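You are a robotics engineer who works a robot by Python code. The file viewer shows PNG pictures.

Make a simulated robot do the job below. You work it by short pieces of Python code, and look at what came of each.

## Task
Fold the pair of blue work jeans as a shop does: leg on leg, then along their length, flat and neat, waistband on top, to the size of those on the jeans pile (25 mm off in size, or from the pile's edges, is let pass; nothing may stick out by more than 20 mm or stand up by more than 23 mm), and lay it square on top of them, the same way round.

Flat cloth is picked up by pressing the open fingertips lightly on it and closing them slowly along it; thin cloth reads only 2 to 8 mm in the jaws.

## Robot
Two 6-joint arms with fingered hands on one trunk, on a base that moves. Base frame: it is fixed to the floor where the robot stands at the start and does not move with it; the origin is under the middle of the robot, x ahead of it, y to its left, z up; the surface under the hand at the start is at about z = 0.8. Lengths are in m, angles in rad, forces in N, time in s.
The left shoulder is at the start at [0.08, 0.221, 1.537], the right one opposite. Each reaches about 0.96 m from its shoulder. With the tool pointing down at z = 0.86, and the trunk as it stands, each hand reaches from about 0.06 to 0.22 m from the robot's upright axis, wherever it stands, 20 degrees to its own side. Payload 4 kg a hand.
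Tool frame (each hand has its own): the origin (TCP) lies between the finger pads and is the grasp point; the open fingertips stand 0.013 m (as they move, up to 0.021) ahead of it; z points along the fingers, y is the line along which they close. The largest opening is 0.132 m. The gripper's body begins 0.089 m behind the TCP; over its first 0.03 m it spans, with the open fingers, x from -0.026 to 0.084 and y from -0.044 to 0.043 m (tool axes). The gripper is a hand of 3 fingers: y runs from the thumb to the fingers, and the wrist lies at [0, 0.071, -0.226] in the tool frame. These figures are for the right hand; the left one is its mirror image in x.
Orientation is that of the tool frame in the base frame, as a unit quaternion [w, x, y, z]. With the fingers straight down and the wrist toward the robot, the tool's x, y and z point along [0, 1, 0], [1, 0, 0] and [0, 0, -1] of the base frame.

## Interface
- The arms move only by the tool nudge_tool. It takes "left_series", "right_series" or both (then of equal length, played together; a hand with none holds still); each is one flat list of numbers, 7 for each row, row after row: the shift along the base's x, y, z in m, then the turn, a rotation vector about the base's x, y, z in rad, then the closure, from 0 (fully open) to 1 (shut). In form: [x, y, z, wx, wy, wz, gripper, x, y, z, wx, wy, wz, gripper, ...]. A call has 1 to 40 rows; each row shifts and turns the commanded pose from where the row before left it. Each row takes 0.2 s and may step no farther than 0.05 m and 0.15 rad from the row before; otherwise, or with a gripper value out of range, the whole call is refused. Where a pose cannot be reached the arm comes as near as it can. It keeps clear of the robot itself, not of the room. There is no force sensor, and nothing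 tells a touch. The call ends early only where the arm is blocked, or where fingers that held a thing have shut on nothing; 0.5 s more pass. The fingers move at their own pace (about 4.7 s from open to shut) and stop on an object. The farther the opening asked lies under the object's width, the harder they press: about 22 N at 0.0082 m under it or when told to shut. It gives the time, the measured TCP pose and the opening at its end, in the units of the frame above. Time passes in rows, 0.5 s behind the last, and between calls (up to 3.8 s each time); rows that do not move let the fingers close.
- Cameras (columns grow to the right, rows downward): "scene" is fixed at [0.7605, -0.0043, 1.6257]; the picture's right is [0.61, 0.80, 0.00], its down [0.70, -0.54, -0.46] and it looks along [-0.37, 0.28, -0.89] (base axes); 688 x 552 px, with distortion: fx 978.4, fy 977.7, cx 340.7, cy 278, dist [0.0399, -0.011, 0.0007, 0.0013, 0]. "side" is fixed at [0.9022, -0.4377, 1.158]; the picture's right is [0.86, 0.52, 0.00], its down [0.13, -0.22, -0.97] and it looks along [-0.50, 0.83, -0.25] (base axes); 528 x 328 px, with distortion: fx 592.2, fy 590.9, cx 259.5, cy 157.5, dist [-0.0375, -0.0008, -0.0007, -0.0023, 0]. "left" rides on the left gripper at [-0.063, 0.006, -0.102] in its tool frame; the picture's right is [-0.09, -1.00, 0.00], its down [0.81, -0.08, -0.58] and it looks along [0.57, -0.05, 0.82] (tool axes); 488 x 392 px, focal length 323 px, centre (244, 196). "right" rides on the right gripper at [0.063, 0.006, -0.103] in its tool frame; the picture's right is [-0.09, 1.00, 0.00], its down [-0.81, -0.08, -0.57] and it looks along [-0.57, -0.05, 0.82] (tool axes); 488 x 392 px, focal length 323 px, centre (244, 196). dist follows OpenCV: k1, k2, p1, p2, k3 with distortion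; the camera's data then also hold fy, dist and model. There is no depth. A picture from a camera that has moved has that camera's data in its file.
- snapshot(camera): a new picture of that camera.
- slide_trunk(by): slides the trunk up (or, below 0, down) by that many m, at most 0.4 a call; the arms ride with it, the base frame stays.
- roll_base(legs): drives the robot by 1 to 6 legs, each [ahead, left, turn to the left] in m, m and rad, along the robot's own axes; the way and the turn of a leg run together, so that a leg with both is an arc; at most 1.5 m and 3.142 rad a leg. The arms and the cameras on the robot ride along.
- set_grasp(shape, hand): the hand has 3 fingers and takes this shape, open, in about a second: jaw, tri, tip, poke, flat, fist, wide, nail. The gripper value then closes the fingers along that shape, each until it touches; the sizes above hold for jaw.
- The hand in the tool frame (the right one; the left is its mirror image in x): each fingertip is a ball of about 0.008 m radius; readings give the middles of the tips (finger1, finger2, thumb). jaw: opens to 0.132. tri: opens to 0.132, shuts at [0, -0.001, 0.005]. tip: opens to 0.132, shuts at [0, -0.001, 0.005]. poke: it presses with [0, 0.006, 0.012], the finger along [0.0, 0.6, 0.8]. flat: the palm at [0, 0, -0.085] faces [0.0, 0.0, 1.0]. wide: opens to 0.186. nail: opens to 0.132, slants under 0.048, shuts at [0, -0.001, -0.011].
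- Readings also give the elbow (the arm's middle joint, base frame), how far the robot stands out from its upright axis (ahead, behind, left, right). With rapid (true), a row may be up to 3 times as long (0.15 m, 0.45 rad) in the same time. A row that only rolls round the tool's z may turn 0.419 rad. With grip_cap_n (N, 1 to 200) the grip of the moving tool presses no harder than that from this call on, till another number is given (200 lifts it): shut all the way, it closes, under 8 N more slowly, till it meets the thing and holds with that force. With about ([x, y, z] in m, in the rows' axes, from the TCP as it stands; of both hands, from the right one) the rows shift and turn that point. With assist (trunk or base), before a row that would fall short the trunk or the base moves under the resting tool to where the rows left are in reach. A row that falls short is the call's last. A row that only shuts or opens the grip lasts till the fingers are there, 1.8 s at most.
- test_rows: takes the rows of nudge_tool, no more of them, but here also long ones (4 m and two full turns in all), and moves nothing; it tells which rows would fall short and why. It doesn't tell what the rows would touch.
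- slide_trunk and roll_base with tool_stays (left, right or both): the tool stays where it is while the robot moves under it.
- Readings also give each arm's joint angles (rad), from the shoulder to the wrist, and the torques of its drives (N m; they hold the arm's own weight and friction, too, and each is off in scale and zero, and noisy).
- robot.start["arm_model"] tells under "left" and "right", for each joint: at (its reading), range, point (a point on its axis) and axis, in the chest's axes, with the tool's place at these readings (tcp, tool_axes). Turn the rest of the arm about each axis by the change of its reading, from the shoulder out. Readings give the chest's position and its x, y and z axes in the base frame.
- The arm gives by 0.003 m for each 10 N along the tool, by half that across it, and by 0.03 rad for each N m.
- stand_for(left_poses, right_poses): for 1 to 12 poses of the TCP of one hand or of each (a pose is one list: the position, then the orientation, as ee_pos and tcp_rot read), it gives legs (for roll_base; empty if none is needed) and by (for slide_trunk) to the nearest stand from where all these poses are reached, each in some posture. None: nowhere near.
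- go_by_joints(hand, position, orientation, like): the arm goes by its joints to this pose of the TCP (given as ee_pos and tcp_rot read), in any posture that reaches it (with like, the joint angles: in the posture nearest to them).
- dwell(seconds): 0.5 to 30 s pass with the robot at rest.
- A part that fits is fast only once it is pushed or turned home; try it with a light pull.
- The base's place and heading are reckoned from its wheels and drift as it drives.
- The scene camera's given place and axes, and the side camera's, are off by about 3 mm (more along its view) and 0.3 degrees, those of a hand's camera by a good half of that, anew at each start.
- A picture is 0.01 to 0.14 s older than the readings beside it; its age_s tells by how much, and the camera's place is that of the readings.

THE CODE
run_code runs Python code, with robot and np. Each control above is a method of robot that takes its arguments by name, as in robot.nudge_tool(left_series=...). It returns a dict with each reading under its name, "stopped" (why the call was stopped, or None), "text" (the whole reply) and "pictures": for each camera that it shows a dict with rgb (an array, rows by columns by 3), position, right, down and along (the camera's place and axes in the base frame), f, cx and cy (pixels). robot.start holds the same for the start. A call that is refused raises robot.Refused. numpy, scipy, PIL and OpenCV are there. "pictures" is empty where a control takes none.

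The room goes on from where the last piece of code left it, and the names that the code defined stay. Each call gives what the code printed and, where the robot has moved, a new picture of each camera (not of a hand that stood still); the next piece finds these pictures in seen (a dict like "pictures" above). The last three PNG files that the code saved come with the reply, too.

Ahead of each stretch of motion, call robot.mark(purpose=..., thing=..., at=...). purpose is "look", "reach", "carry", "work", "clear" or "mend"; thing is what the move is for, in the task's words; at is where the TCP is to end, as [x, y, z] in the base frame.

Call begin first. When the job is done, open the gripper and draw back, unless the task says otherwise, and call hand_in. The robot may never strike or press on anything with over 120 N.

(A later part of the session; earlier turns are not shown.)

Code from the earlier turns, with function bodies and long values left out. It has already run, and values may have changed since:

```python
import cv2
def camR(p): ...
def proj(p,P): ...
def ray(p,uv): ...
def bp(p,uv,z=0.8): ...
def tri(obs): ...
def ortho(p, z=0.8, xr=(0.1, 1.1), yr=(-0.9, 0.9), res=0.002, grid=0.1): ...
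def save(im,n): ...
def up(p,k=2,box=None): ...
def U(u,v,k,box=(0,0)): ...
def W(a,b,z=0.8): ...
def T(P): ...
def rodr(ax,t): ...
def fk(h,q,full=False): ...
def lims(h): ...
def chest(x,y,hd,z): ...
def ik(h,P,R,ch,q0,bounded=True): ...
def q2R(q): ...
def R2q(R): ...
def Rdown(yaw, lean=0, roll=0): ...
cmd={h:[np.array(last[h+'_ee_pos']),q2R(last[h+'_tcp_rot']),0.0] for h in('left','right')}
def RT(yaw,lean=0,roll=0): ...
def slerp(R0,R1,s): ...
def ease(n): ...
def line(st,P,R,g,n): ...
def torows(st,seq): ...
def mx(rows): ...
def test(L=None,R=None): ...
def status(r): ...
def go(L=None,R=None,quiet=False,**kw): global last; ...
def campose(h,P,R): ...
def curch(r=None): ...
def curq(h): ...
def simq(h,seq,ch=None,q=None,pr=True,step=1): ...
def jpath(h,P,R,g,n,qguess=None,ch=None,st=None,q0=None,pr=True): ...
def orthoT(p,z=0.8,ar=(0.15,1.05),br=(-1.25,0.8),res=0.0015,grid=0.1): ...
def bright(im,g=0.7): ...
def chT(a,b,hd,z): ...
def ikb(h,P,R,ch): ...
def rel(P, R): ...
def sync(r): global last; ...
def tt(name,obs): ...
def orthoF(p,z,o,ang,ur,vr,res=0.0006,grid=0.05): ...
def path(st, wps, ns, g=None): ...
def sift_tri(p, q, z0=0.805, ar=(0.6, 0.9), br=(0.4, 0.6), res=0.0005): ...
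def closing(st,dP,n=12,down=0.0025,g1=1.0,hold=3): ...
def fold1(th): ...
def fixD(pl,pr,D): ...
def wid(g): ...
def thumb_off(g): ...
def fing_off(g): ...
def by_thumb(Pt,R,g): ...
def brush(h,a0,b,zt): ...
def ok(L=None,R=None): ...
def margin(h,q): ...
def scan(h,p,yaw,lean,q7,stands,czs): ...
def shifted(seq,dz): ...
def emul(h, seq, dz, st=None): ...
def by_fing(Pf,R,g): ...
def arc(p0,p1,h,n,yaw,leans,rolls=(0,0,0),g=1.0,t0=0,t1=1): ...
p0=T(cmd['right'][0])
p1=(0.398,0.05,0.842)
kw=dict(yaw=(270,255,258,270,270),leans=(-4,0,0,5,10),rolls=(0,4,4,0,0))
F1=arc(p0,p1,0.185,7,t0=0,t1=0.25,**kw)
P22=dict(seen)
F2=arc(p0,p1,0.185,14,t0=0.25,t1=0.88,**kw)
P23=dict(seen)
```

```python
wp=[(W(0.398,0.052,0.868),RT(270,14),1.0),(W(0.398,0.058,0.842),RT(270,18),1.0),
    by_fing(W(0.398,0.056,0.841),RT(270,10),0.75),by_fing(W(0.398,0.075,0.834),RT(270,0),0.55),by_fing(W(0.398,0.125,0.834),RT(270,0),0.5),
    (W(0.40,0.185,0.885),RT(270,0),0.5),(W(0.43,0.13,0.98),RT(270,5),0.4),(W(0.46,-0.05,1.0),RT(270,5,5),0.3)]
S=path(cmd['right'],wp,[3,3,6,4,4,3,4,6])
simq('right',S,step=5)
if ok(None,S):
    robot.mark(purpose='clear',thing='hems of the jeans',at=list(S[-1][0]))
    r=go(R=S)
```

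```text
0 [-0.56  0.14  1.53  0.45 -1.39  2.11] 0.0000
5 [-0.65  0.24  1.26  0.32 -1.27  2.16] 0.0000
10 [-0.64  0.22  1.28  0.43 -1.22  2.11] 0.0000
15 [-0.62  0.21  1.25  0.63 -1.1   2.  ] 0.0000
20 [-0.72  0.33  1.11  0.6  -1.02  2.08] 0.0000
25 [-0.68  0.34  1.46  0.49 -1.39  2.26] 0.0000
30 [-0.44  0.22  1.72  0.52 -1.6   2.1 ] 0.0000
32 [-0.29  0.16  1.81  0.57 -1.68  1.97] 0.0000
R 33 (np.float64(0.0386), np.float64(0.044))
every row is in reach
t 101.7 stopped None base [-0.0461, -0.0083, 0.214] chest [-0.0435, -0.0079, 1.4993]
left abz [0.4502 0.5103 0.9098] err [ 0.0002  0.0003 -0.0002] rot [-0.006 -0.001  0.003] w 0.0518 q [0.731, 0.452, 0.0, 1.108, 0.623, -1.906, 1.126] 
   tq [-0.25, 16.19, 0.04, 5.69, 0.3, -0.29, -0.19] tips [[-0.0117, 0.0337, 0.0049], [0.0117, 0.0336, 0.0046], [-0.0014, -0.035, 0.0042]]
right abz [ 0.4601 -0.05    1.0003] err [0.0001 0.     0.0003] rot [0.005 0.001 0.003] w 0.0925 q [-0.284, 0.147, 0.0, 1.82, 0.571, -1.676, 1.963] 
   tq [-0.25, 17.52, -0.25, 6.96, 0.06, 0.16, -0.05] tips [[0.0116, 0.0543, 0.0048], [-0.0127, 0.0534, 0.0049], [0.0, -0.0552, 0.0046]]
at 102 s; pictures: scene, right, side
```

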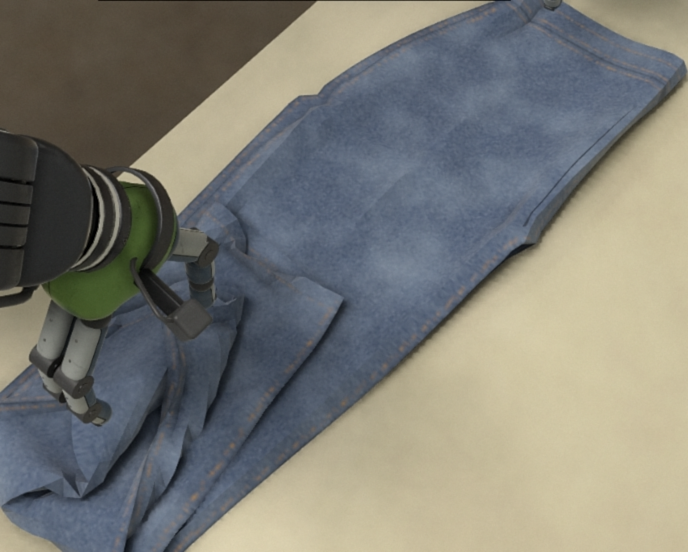

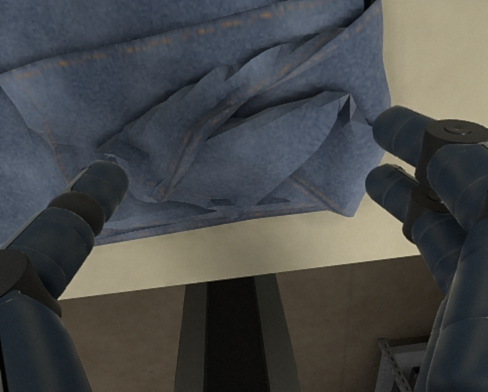

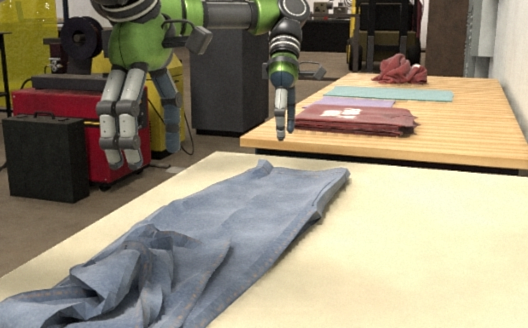

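```python
P24=dict(seen)
save(bright(up(P24['right'],4,(0,0,420,270)),0.6),'a.png')
save(up(P24['side'],6,(0,190,260,328)),'b.png')
save(np.hstack([bright(orthoT(P24['scene'],0.82,(0.24,0.60),(-0.25,0.2),0.0005,0.05)),bright(orthoT(P24['right'],0.82,(0.24,0.60),(-0.25,0.2),0.0005,0.05))]),'c.png')
```

```text
at 102 s; pictures: a.png, b.png, c.png
```

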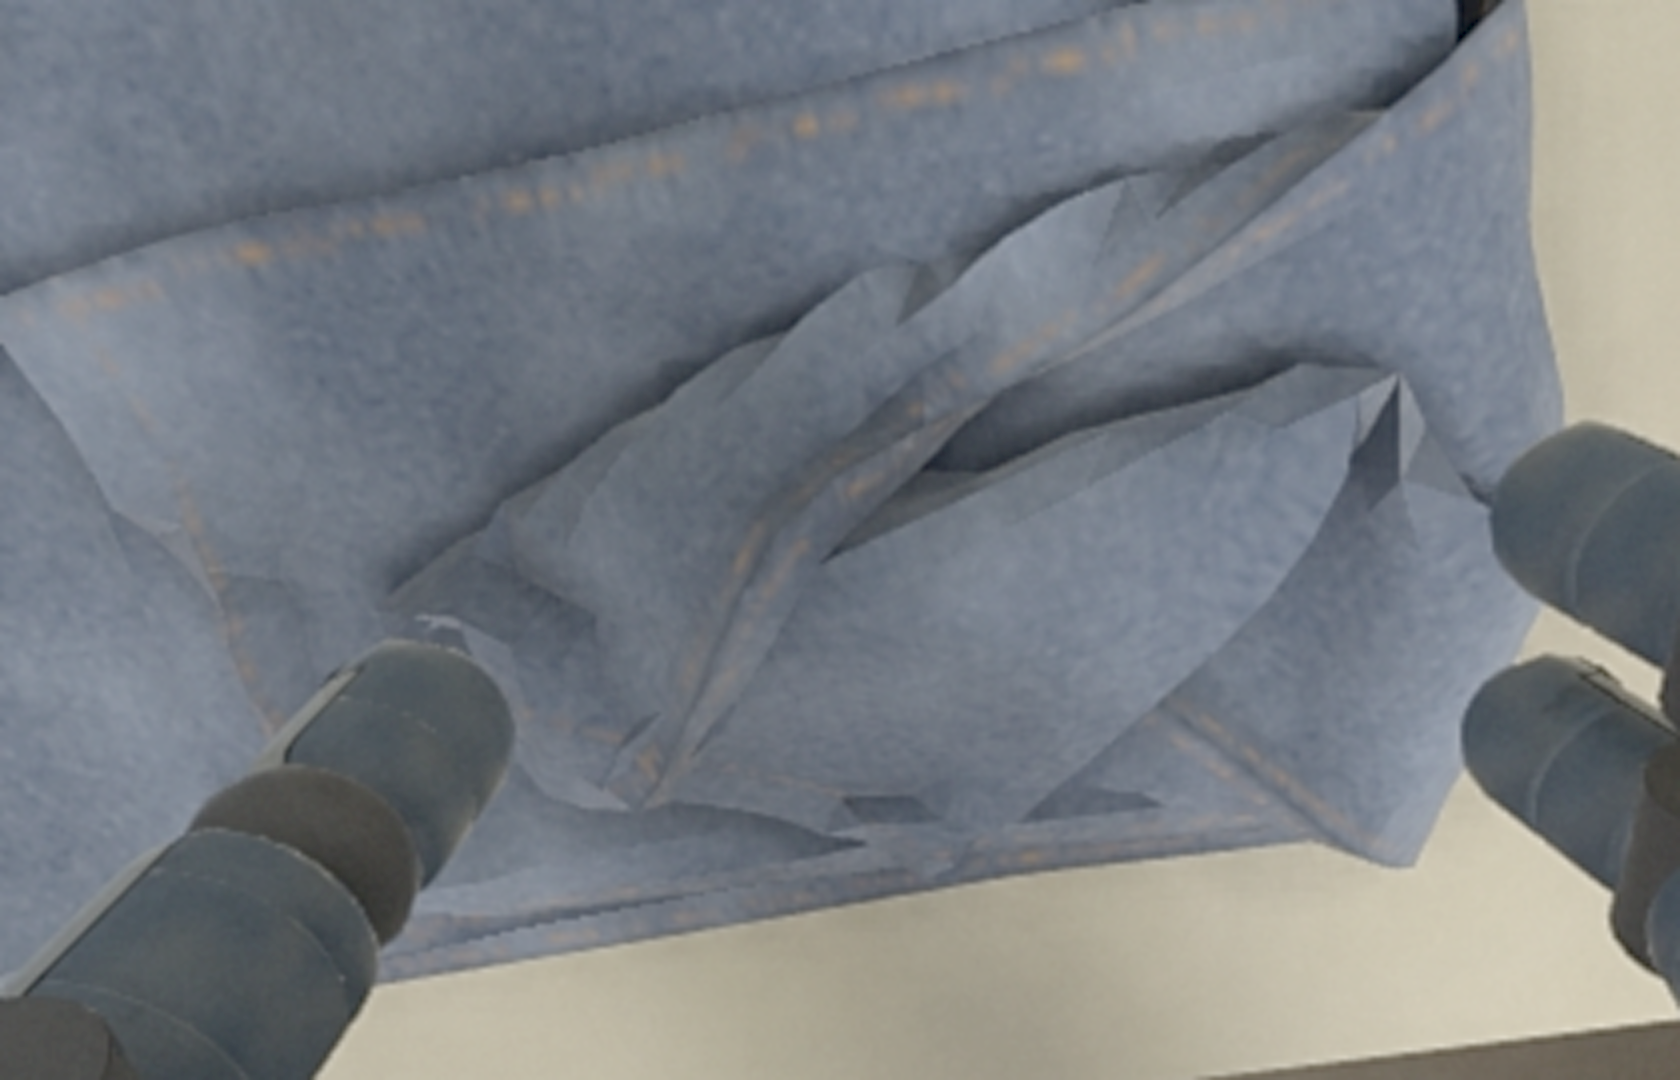

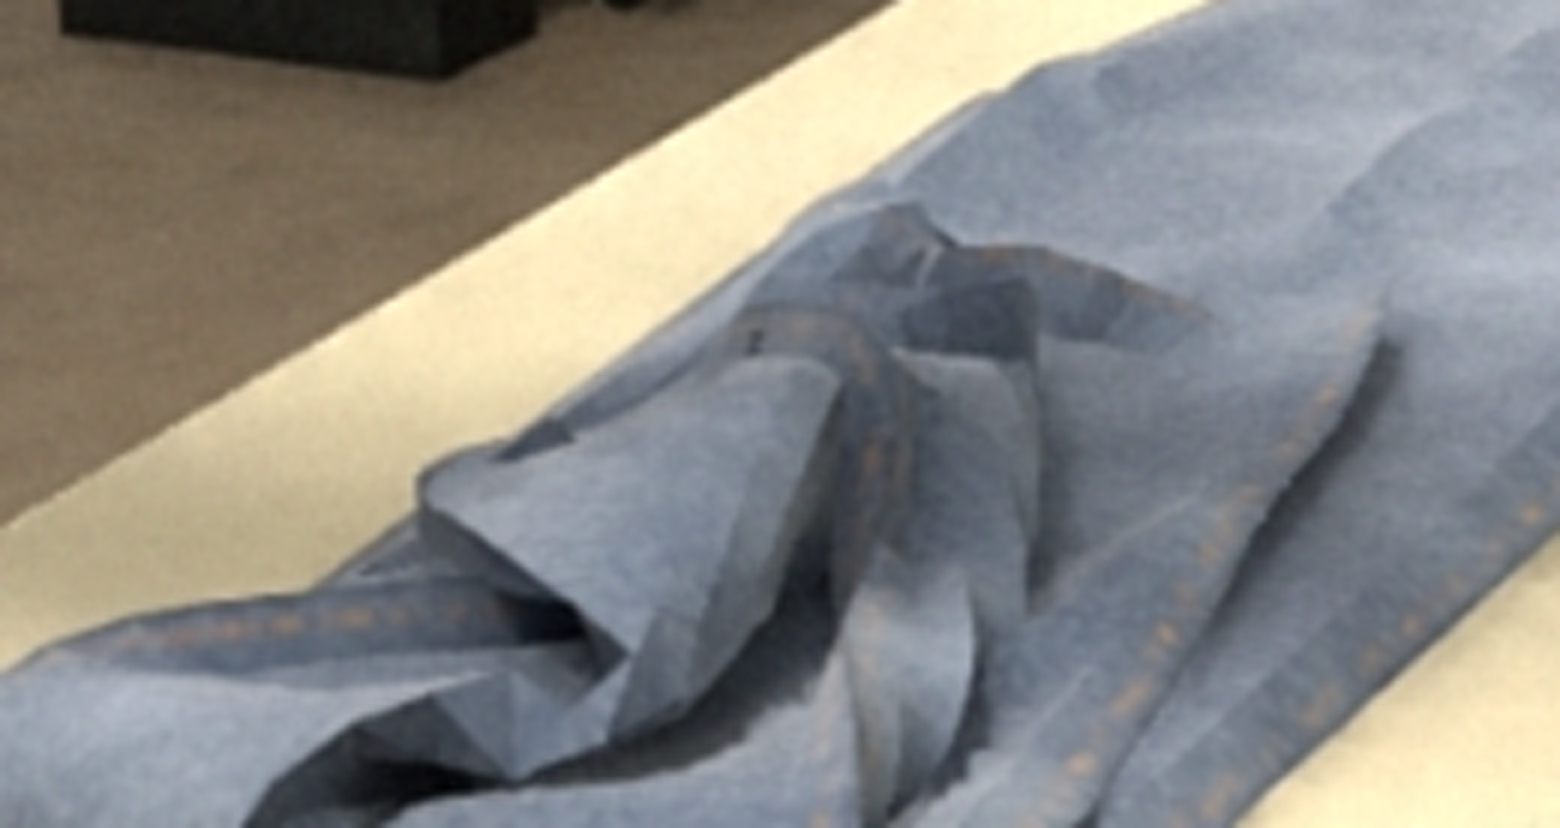

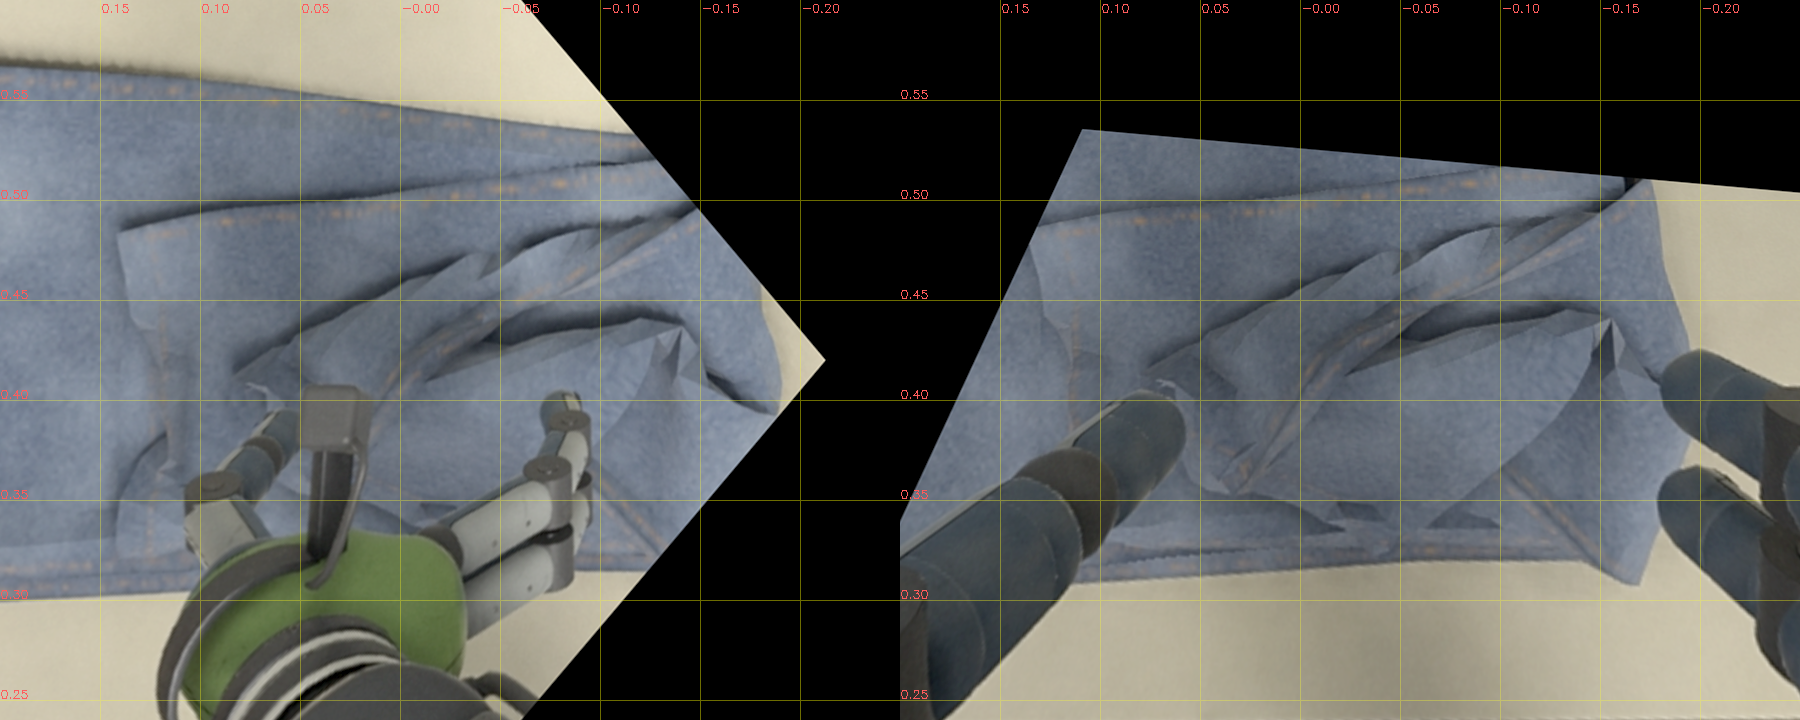

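```python
rr,sd,sc=P24['right'],P24['side'],P24['scene']
tt('corner stitch',[(rr,U(665,778,4)),(sd,U(775,325,6,(0,190)))])
tt('front hem mid',[(rr,U(418,622,4)),(sd,U(922,285,6,(0,190)))])
tt('inner leg corner',[(sc,(343,298)),(sd,U(1390,295,6,(0,190)))])
tt('lobe tip',[(rr,U(1398,372,4)),(sc,(82,497)),(sd,U(520,778,6,(0,190)))])
seam=[U(*p,4) for p in [(650,800),(690,730),(720,640),(760,560),(820,490),(900,420),(1000,380)]]
im=up(sd,8,(60,215,200,328)).copy()
for z,colr in ((0.83,(255,0,0)),(0.84,(0,255,0)),(0.85,(255,255,0)),(0.86,(0,255,255))):
    q=(proj(sd,bp(rr,seam,z))-[60,215]+0.5)*8-0.5
    for x,y in q: cv2.circle(im,(int(x),int(y)),3,colr,-1)
save(im,'a.png'); print(T(bp(rr,seam,0.845)))
```

```text
corner stitch [0.3811 0.0191 0.848 ] [[-2.8, -4.9], [-3.7, -1.2]]
front hem mid [0.4101 0.0591 0.8435] [[6.0, 7.5], [5.7, 0.5]]
inner leg corner [0.4842 0.1412 0.8197] [[0.8, 0.4], [-0.6, -0.1]]
lobe tip [ 0.4416 -0.1469  0.8353] [[-3.4, 4.7], [-7.8, 4.5], [6.7, -0.5]]
[[ 0.369   0.023   0.845 ]
 [ 0.3856  0.0104  0.845 ]
 [ 0.4063 -0.0003  0.845 ]
 [ 0.4232 -0.0119  0.845 ]
 [ 0.4366 -0.0266  0.845 ]
 [ 0.449  -0.0446  0.845 ]
 [ 0.4547 -0.0653  0.845 ]]
at 102 s; pictures: a.png
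```

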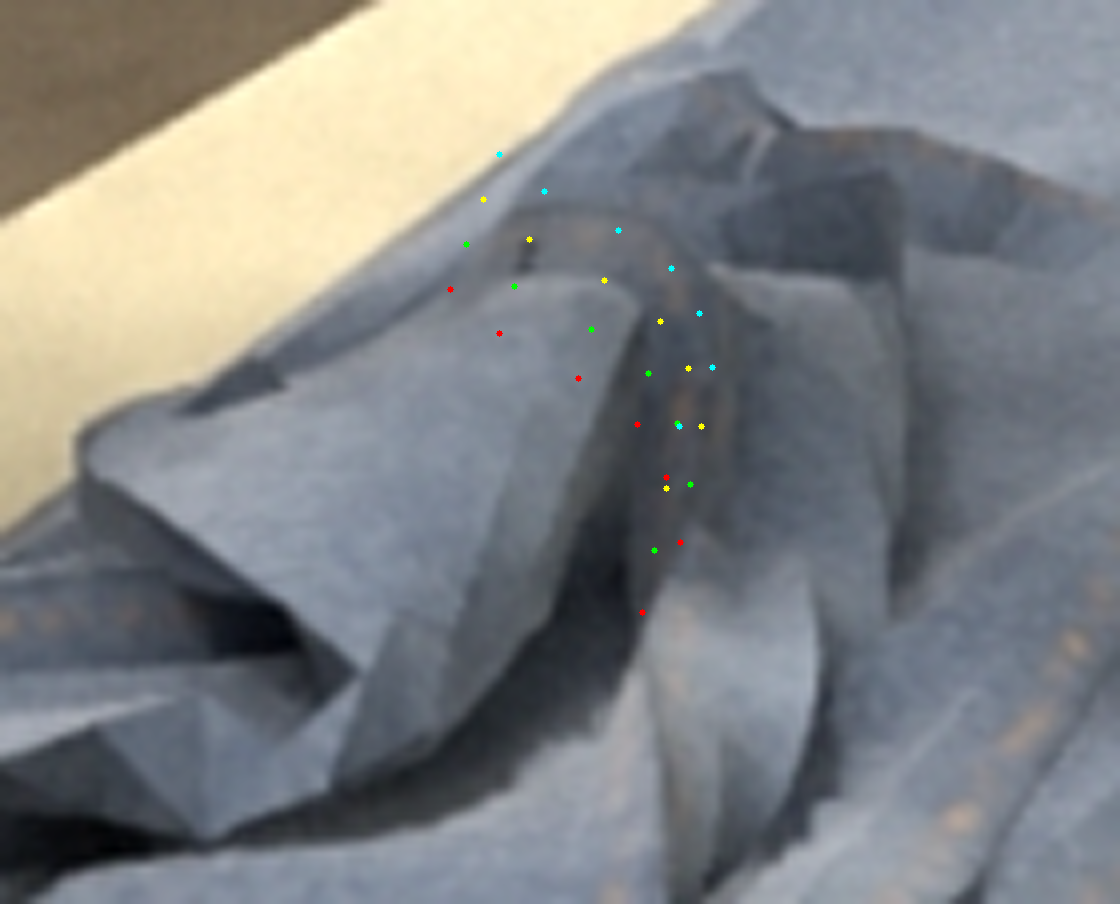

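```python
Rc=RT(128,-14); gC=0.6
f_in=W(0.350,0.036,0.834)
hov=by_fing(f_in+[0,0,0.06],Rc,gC)
L=path(cmd['left'],[(W(0.42,0.27,0.95),RT(115,-5),gC),hov],[7,8])
R=path(cmd['right'],[(W(0.44,-0.17,0.99),RT(265,5,5),0.5),(W(0.41,-0.27,0.96),RT(258,5,5),0.6)],[5,5]); R+= [R[-1]]*5
simq('left',L+[by_fing(f_in,Rc,gC)],step=5); simq('right',R,step=7)
if ok(L,R):
    robot.mark(purpose='mend',thing='twisted leg: its hem corner',at=list(hov[0]))
    r=go(L,R)
```

```text
0 [ 0.69  0.37  1.26  0.67 -1.92  1.24] 0.0000
5 [ 0.43  0.04  1.77  0.79 -1.76  1.72] 0.0000
10 [ 0.03 -0.19  1.96  0.75 -1.32  2.07] 0.0000
15 [-0.4  -0.23  1.7   0.65 -0.7   2.3 ] 0.0000
0 [-0.23  0.13  1.84  0.58 -1.7   1.94] 0.0000
7 [ 0.16 -0.    1.93  0.63 -1.79  1.72] 0.0000
14 [ 0.26 -0.03  1.92  0.63 -1.79  1.65] 0.0000
L 15 (np.float64(0.0367), np.float64(0.039))
R 15 (np.float64(0.0258), np.float64(0.024))
every row is in reach
t 105.6 stopped None base [-0.0461, -0.0083, 0.214] chest [-0.0445, -0.0101, 1.4993]
left abz [0.3702 0.01   0.9073] err [ 0.0004 -0.0007  0.0001] rot [-0.004 -0.004  0.001] w 0.0522 q [-0.407, -0.264, 0.0, 1.89, 0.559, -0.824, 2.433] 
   tq [-0.07, 3.16, 0.07, 6.63, 0.26, 0.5, -0.16] tips [[-0.0117, 0.0337, 0.0049], [0.0117, 0.0336, 0.0046], [-0.0014, -0.035, 0.0042]]
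right abz [ 0.41   -0.2704  0.9602] err [-0.     -0.0004  0.0002] rot [-0.001 -0.003  0.001] w 0.0526 q [0.264, -0.044, 0.0, 1.923, 0.63, -1.785, 1.646] 
   tq [0.52, 11.47, -0.92, 7.23, 0.2, 0.15, -0.17] tips [[0.0115, 0.0342, 0.0061], [-0.0117, 0.0345, 0.0049], [-0.0001, -0.0351, 0.0043]]
at 106 s; pictures: scene, right, left, side
```

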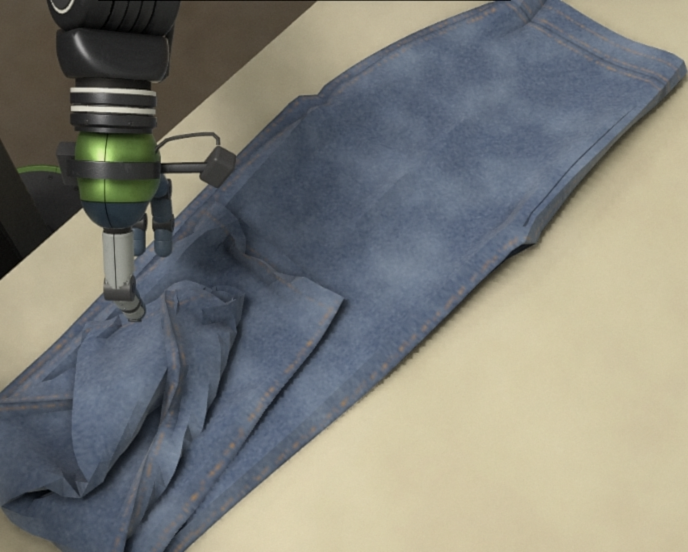

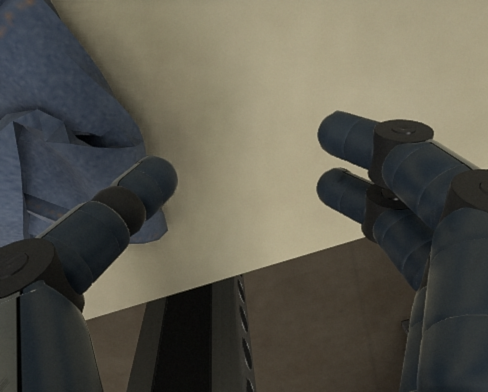

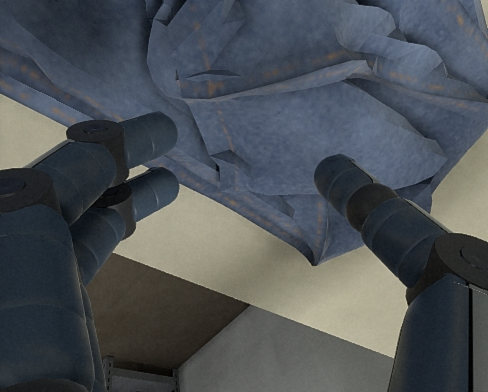

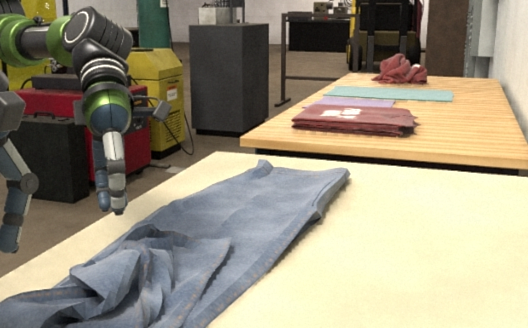

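```python
P25=dict(seen)
save(bright(up(P25['left'],5,(120,0,420,220)),0.6),'a.png')
save(bright(up(P25['scene'],6,(60,230,300,420)),0.6),'b.png')
tt('corner',[(P25['left'],(183,98)),(rr,U(643,806,4)),(P25['scene'],(164,292))])
tt('corner2',[(P25['left'],(183,98)),(rr,U(643,806,4))])
tt('lobe slit',[(P25['left'],(324,85)),(rr,U(822,562,4))])
```

```text
corner [0.3663 0.0285 0.8447] [[-0.2, -1.1], [-3.6, 1.5], [-2.5, 3.4]]
corner2 [0.3647 0.0265 0.8394] [[-0.0, 0.3], [-0.1, -0.1]]
lobe slit [ 0.4197 -0.0255  0.8446] [[0.6, -3.0], [1.2, 1.4]]
at 106 s; pictures: a.png, b.png
```

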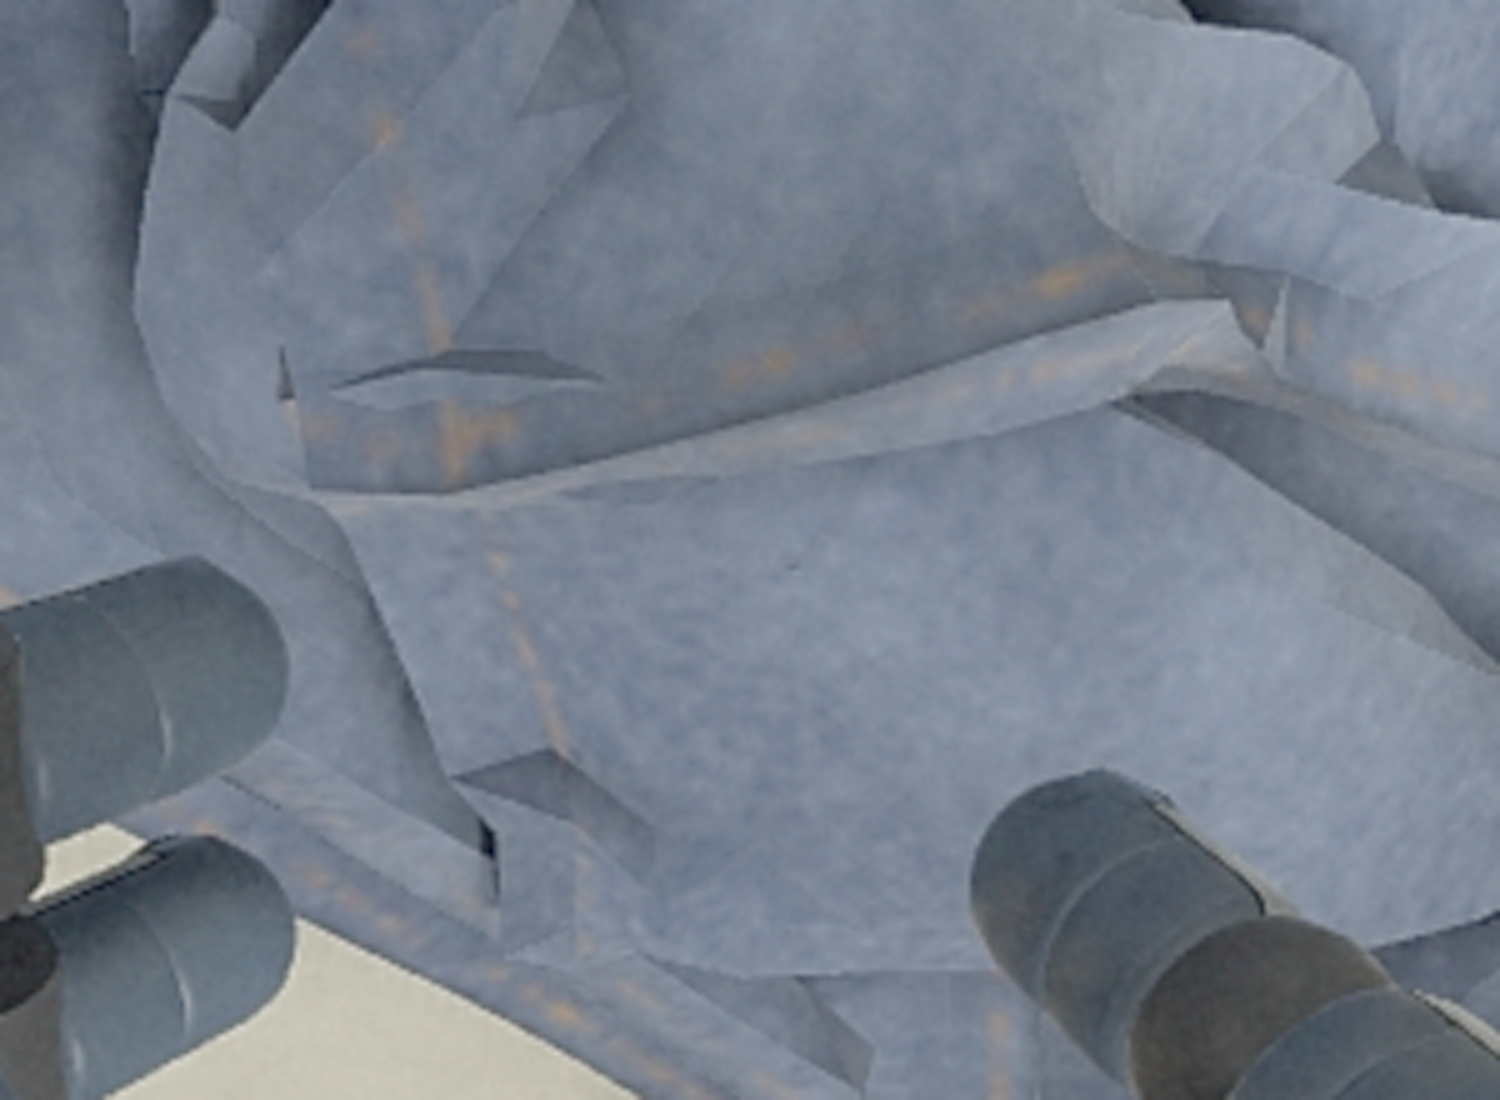

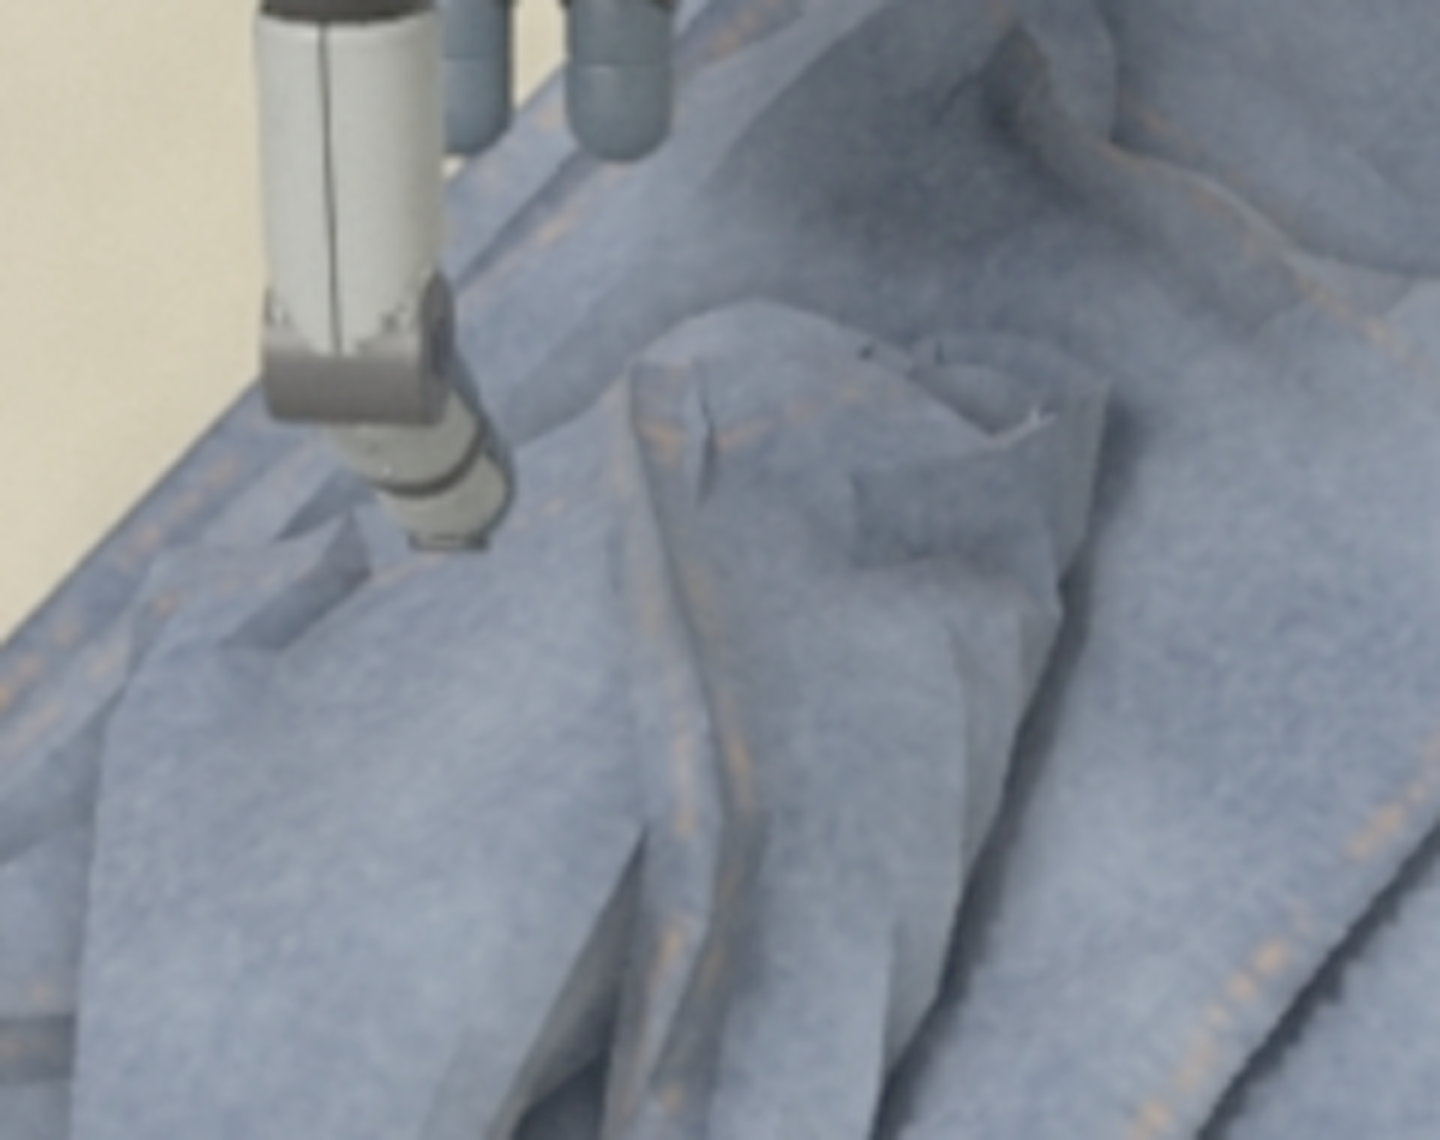

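```python
l5=P25['left']; bL=(120,0); bS=(60,230)
tt('stitch x',[(l5,U(455,492,5,bL)),(rr,U(668,775,4))])
tt('stitch x sc',[(l5,U(455,492,5,bL)),(P25['scene'],U(638,437,6,bS))])
tt('slit end',[(l5,U(1115,402,5,bL)),(rr,U(822,562,4)),(P25['scene'],U(642,825,6,bS))])
tt('speck',[(l5,U(452,778,5,bL)),(P25['scene'],U(358,510,6,bS))])
sl=[U(*p,5,bL) for p in [(310,490),(455,492),(600,462),(800,410),(1000,340)]]
for z in (0.842,0.848,0.854):
    X=bp(l5,sl,z); print(z,T(X)[:,:2].round(3).tolist(),((proj(rr,X)+0.5)*4).round().tolist())
```

```text
stitch x [0.3747 0.0175 0.845 ] [[0.0, -0.4], [0.1, 0.2]]
stitch x sc [0.3781 0.0225 0.8566] [[0.6, -4.1], [-2.0, -0.6]]
slit end [ 0.4254 -0.0231  0.8595] [[1.0, -1.1], [-3.4, 1.6], [-2.2, 2.8]]
speck [ 0.3469 -0.0073  0.8362] [[0.2, -0.5], [-0.3, -0.1]]
0.842 [[0.365, 0.028], [0.374, 0.016], [0.386, 0.007], [0.404, -0.007], [0.423, -0.019]] [[634.0, 811.0], [676.0, 772.0], [709.0, 721.0], [753.0, 643.0], [794.0, 553.0]]
0.848 [[0.366, 0.03], [0.375, 0.018], [0.387, 0.009], [0.404, -0.004], [0.422, -0.015]] [[622.0, 820.0], [663.0, 782.0], [694.0, 732.0], [737.0, 656.0], [777.0, 569.0]]
0.854 [[0.368, 0.031], [0.376, 0.021], [0.387, 0.011], [0.403, -0.001], [0.421, -0.012]] [[609.0, 830.0], [648.0, 793.0], [679.0, 744.0], [721.0, 670.0], [759.0, 585.0]]
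at 106 s; pictures: none, as the robot has not moved
```

```python
Rp=RT(58,0); gC=0.70; pc=W(0.381,0.013,0.8435)
S=path(cmd['left'],[(pc+[0,0,0.035],Rp,gC),(pc,Rp,gC)],[10,4])
S+=closing(list(S[-1]),np.zeros(3),n=8,down=0.0,hold=3)
simq('left',S,step=8)
if ok(S):
    robot.mark(purpose='mend',thing='twisted leg: pinch its inner hem corner',at=list(pc))
    r=go(L=S)
```

```text
0 [-0.37 -0.22  1.87  0.64 -0.94  2.29] 0.0000
8 [-0.34  0.06  1.57  0.72 -1.67  1.53] 0.0000
16 [-0.36  0.1   1.41  0.69 -1.65  1.38] 0.0000
24 [-0.36  0.1   1.41  0.69 -1.65  1.38] 0.0000
25 [-0.36  0.1   1.41  0.69 -1.65  1.38] 0.0000
L 26 (np.float64(0.0105), np.float64(0.124))
every row is in reach
t 111.4 stopped None base [-0.0461, -0.0083, 0.214] chest [-0.0438, -0.0101, 1.4993]
left abz [0.381  0.0133 0.8429] err [-0.      0.0003 -0.0006] rot [-0.002 -0.002  0.   ] w 0.0112 q [-0.363, 0.091, 0.0, 1.415, 0.688, -1.642, 1.379] 
   tq [-0.56, 9.16, -0.04, 6.08, 0.38, -0.22, -0.14] tips [[-0.0121, 0.0104, 0.0029], [0.0119, 0.0096, 0.0027], [0.0001, -0.0081, 0.0015]]
right abz [ 0.41   -0.27    0.9596] err [-0.     -0.     -0.0004] rot [-0.001 -0.003  0.001] w 0.0526 q [0.262, -0.045, 0.0, 1.925, 0.63, -1.784, 1.646] 
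   tq [-0.44, 11.8, -0.1, 7.28, 0.19, 0.08, -0.12] tips [[0.0115, 0.0342, 0.0061], [-0.0117, 0.0345, 0.0049], [-0.0001, -0.0351, 0.0043]]
at 111 s; pictures: scene, left, side
```

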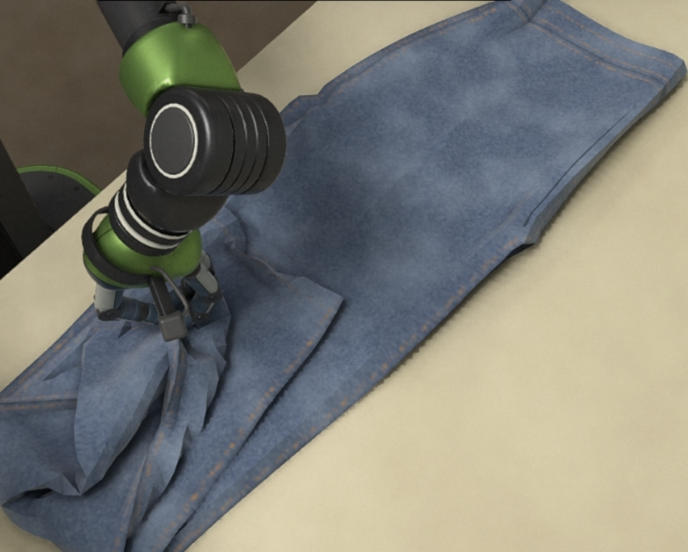

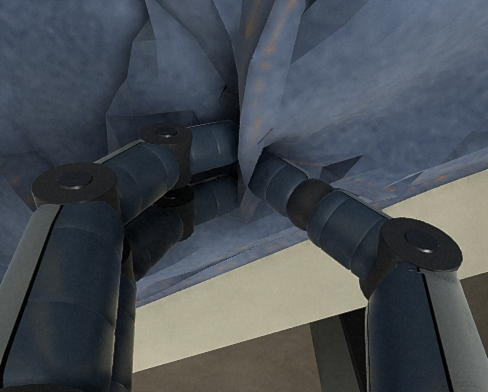

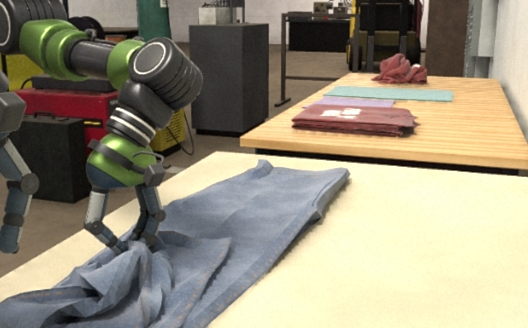

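```python
S=path(cmd['left'],[(W(0.395,0.02,0.90),RT(54,0,-10),1),(W(0.44,0.02,0.955),RT(48,0,-22),1),(W(0.485,0.005,0.985),RT(42,0,-32),1)],[4,4,4])
simq('left',S,step=4)
if ok(S):
    robot.mark(purpose='mend',thing='twisted leg: open it out',at=list(S[-1][0]))
    r=go(L=S)
```

```text
0 [-0.35  0.07  1.48  0.69 -1.67  1.36] 0.0000
4 [-0.28  0.03  1.69  0.74 -1.75  1.24] 0.0000
8 [-0.21  0.08  1.72  0.83 -1.8   1.07] 0.0000
11 [-0.18  0.15  1.66  0.89 -1.8   0.93] 0.0000
L 12 (np.float64(0.0192), np.float64(0.059))
every row is in reach
t 114.5 stopped None base [-0.0461, -0.0083, 0.214] chest [-0.0437, -0.0099, 1.4993]
left abz [0.4858 0.0052 0.9848] err [ 0.0008  0.0002 -0.0002] rot [-0.007  0.001 -0.001] w 0.0112 q [-0.18, 0.138, 0.0, 1.669, 0.895, -1.791, 0.922] 
   tq [-0.66, 10.68, -0.01, 6.92, 0.58, 0.18, -0.27] tips [[-0.0121, 0.0104, 0.0029], [0.0119, 0.0096, 0.0027], [0.0001, -0.0081, 0.0015]]
right abz [ 0.4098 -0.2699  0.9597] err [-0.0002  0.0001 -0.0003] rot [-0.001 -0.003  0.001] w 0.0526 q [0.264, -0.047, 0.0, 1.927, 0.63, -1.784, 1.646] 
   tq [-0.2, 11.64, -0.91, 7.5, 0.2, 0.29, -0.04] tips [[0.0115, 0.0342, 0.0061], [-0.0117, 0.0345, 0.0049], [-0.0001, -0.0351, 0.0043]]
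at 115 s; pictures: scene, left, side
```

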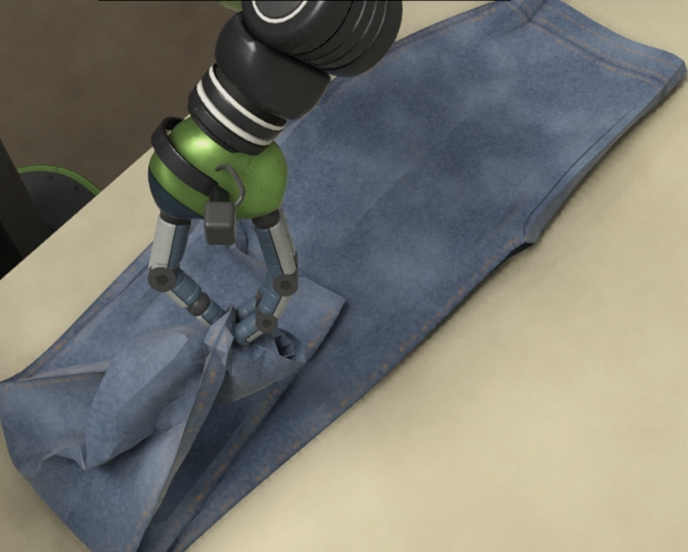

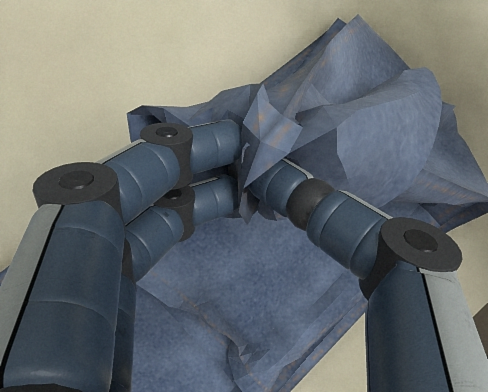

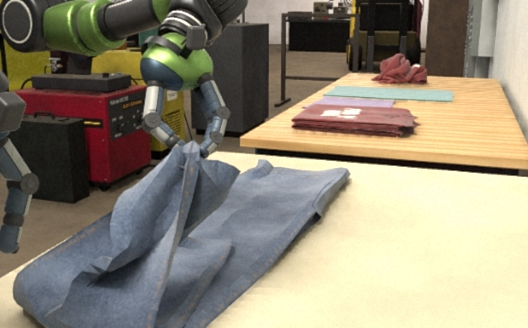

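```python
P26=dict(seen); P26['right']=robot.snapshot(camera='right')['pictures']['right']
save(bright(up(P26['scene'],4,(0,260,360,552)),0.6),'a.png')
save(np.hstack([up(P26['side'],5,(0,120,260,328)),bright(up(P26['right'],4,(0,20,200,280)))]),'b.png')
save(bright(up(P26['left'],4,(110,0,488,300)),0.6),'c.png')
```

```text
at 115 s; pictures: a.png, c.png
```

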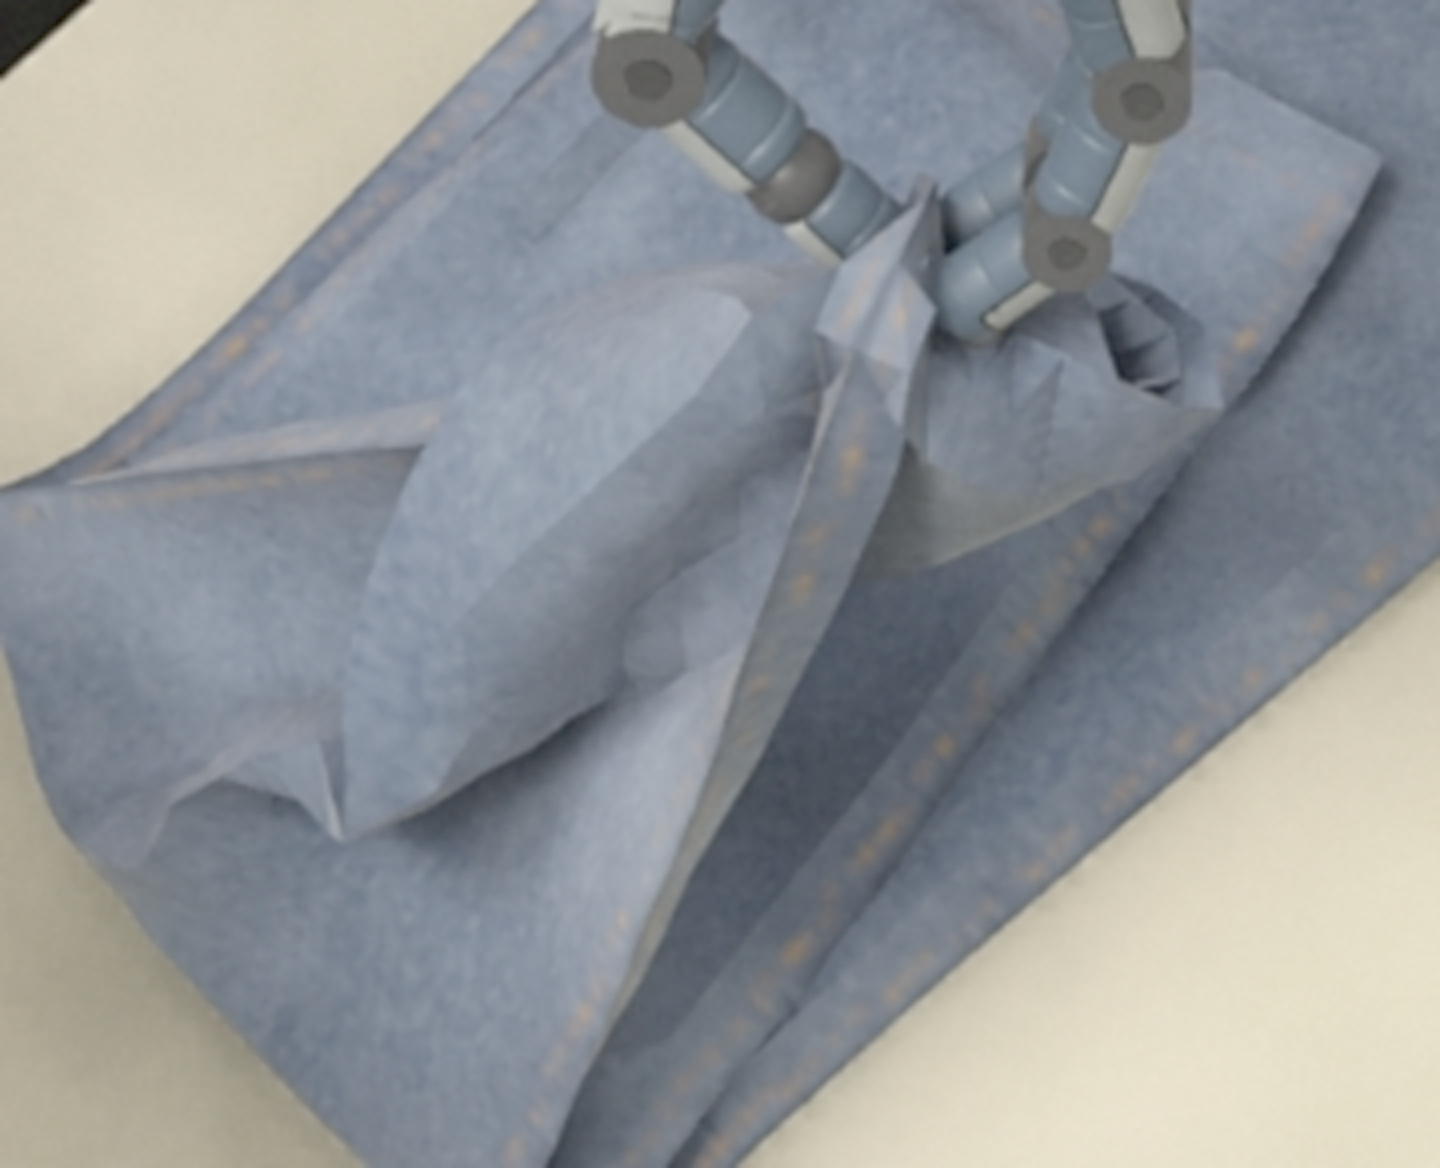

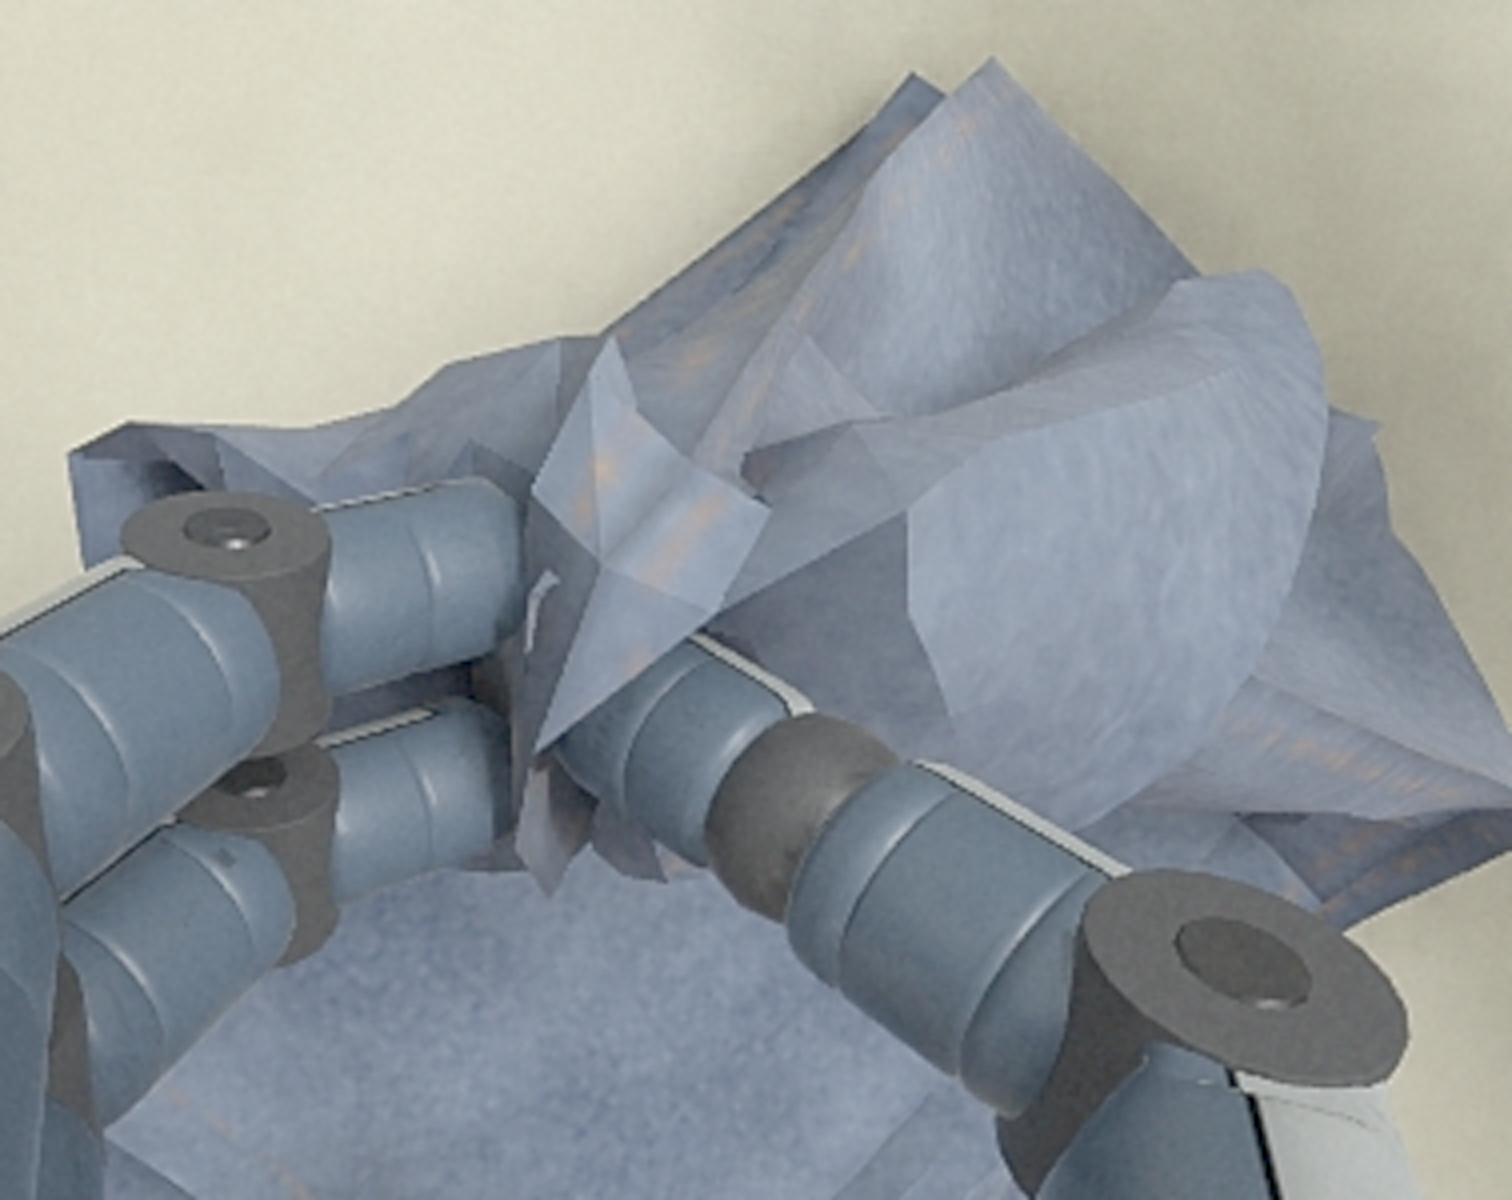

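```python
save(up(P26['side'],5,(0,120,260,328)),'a.png'); save(bright(up(P26['right'],3),0.6),'b.png')
```

```text
at 115 s; pictures: a.png, b.png
```

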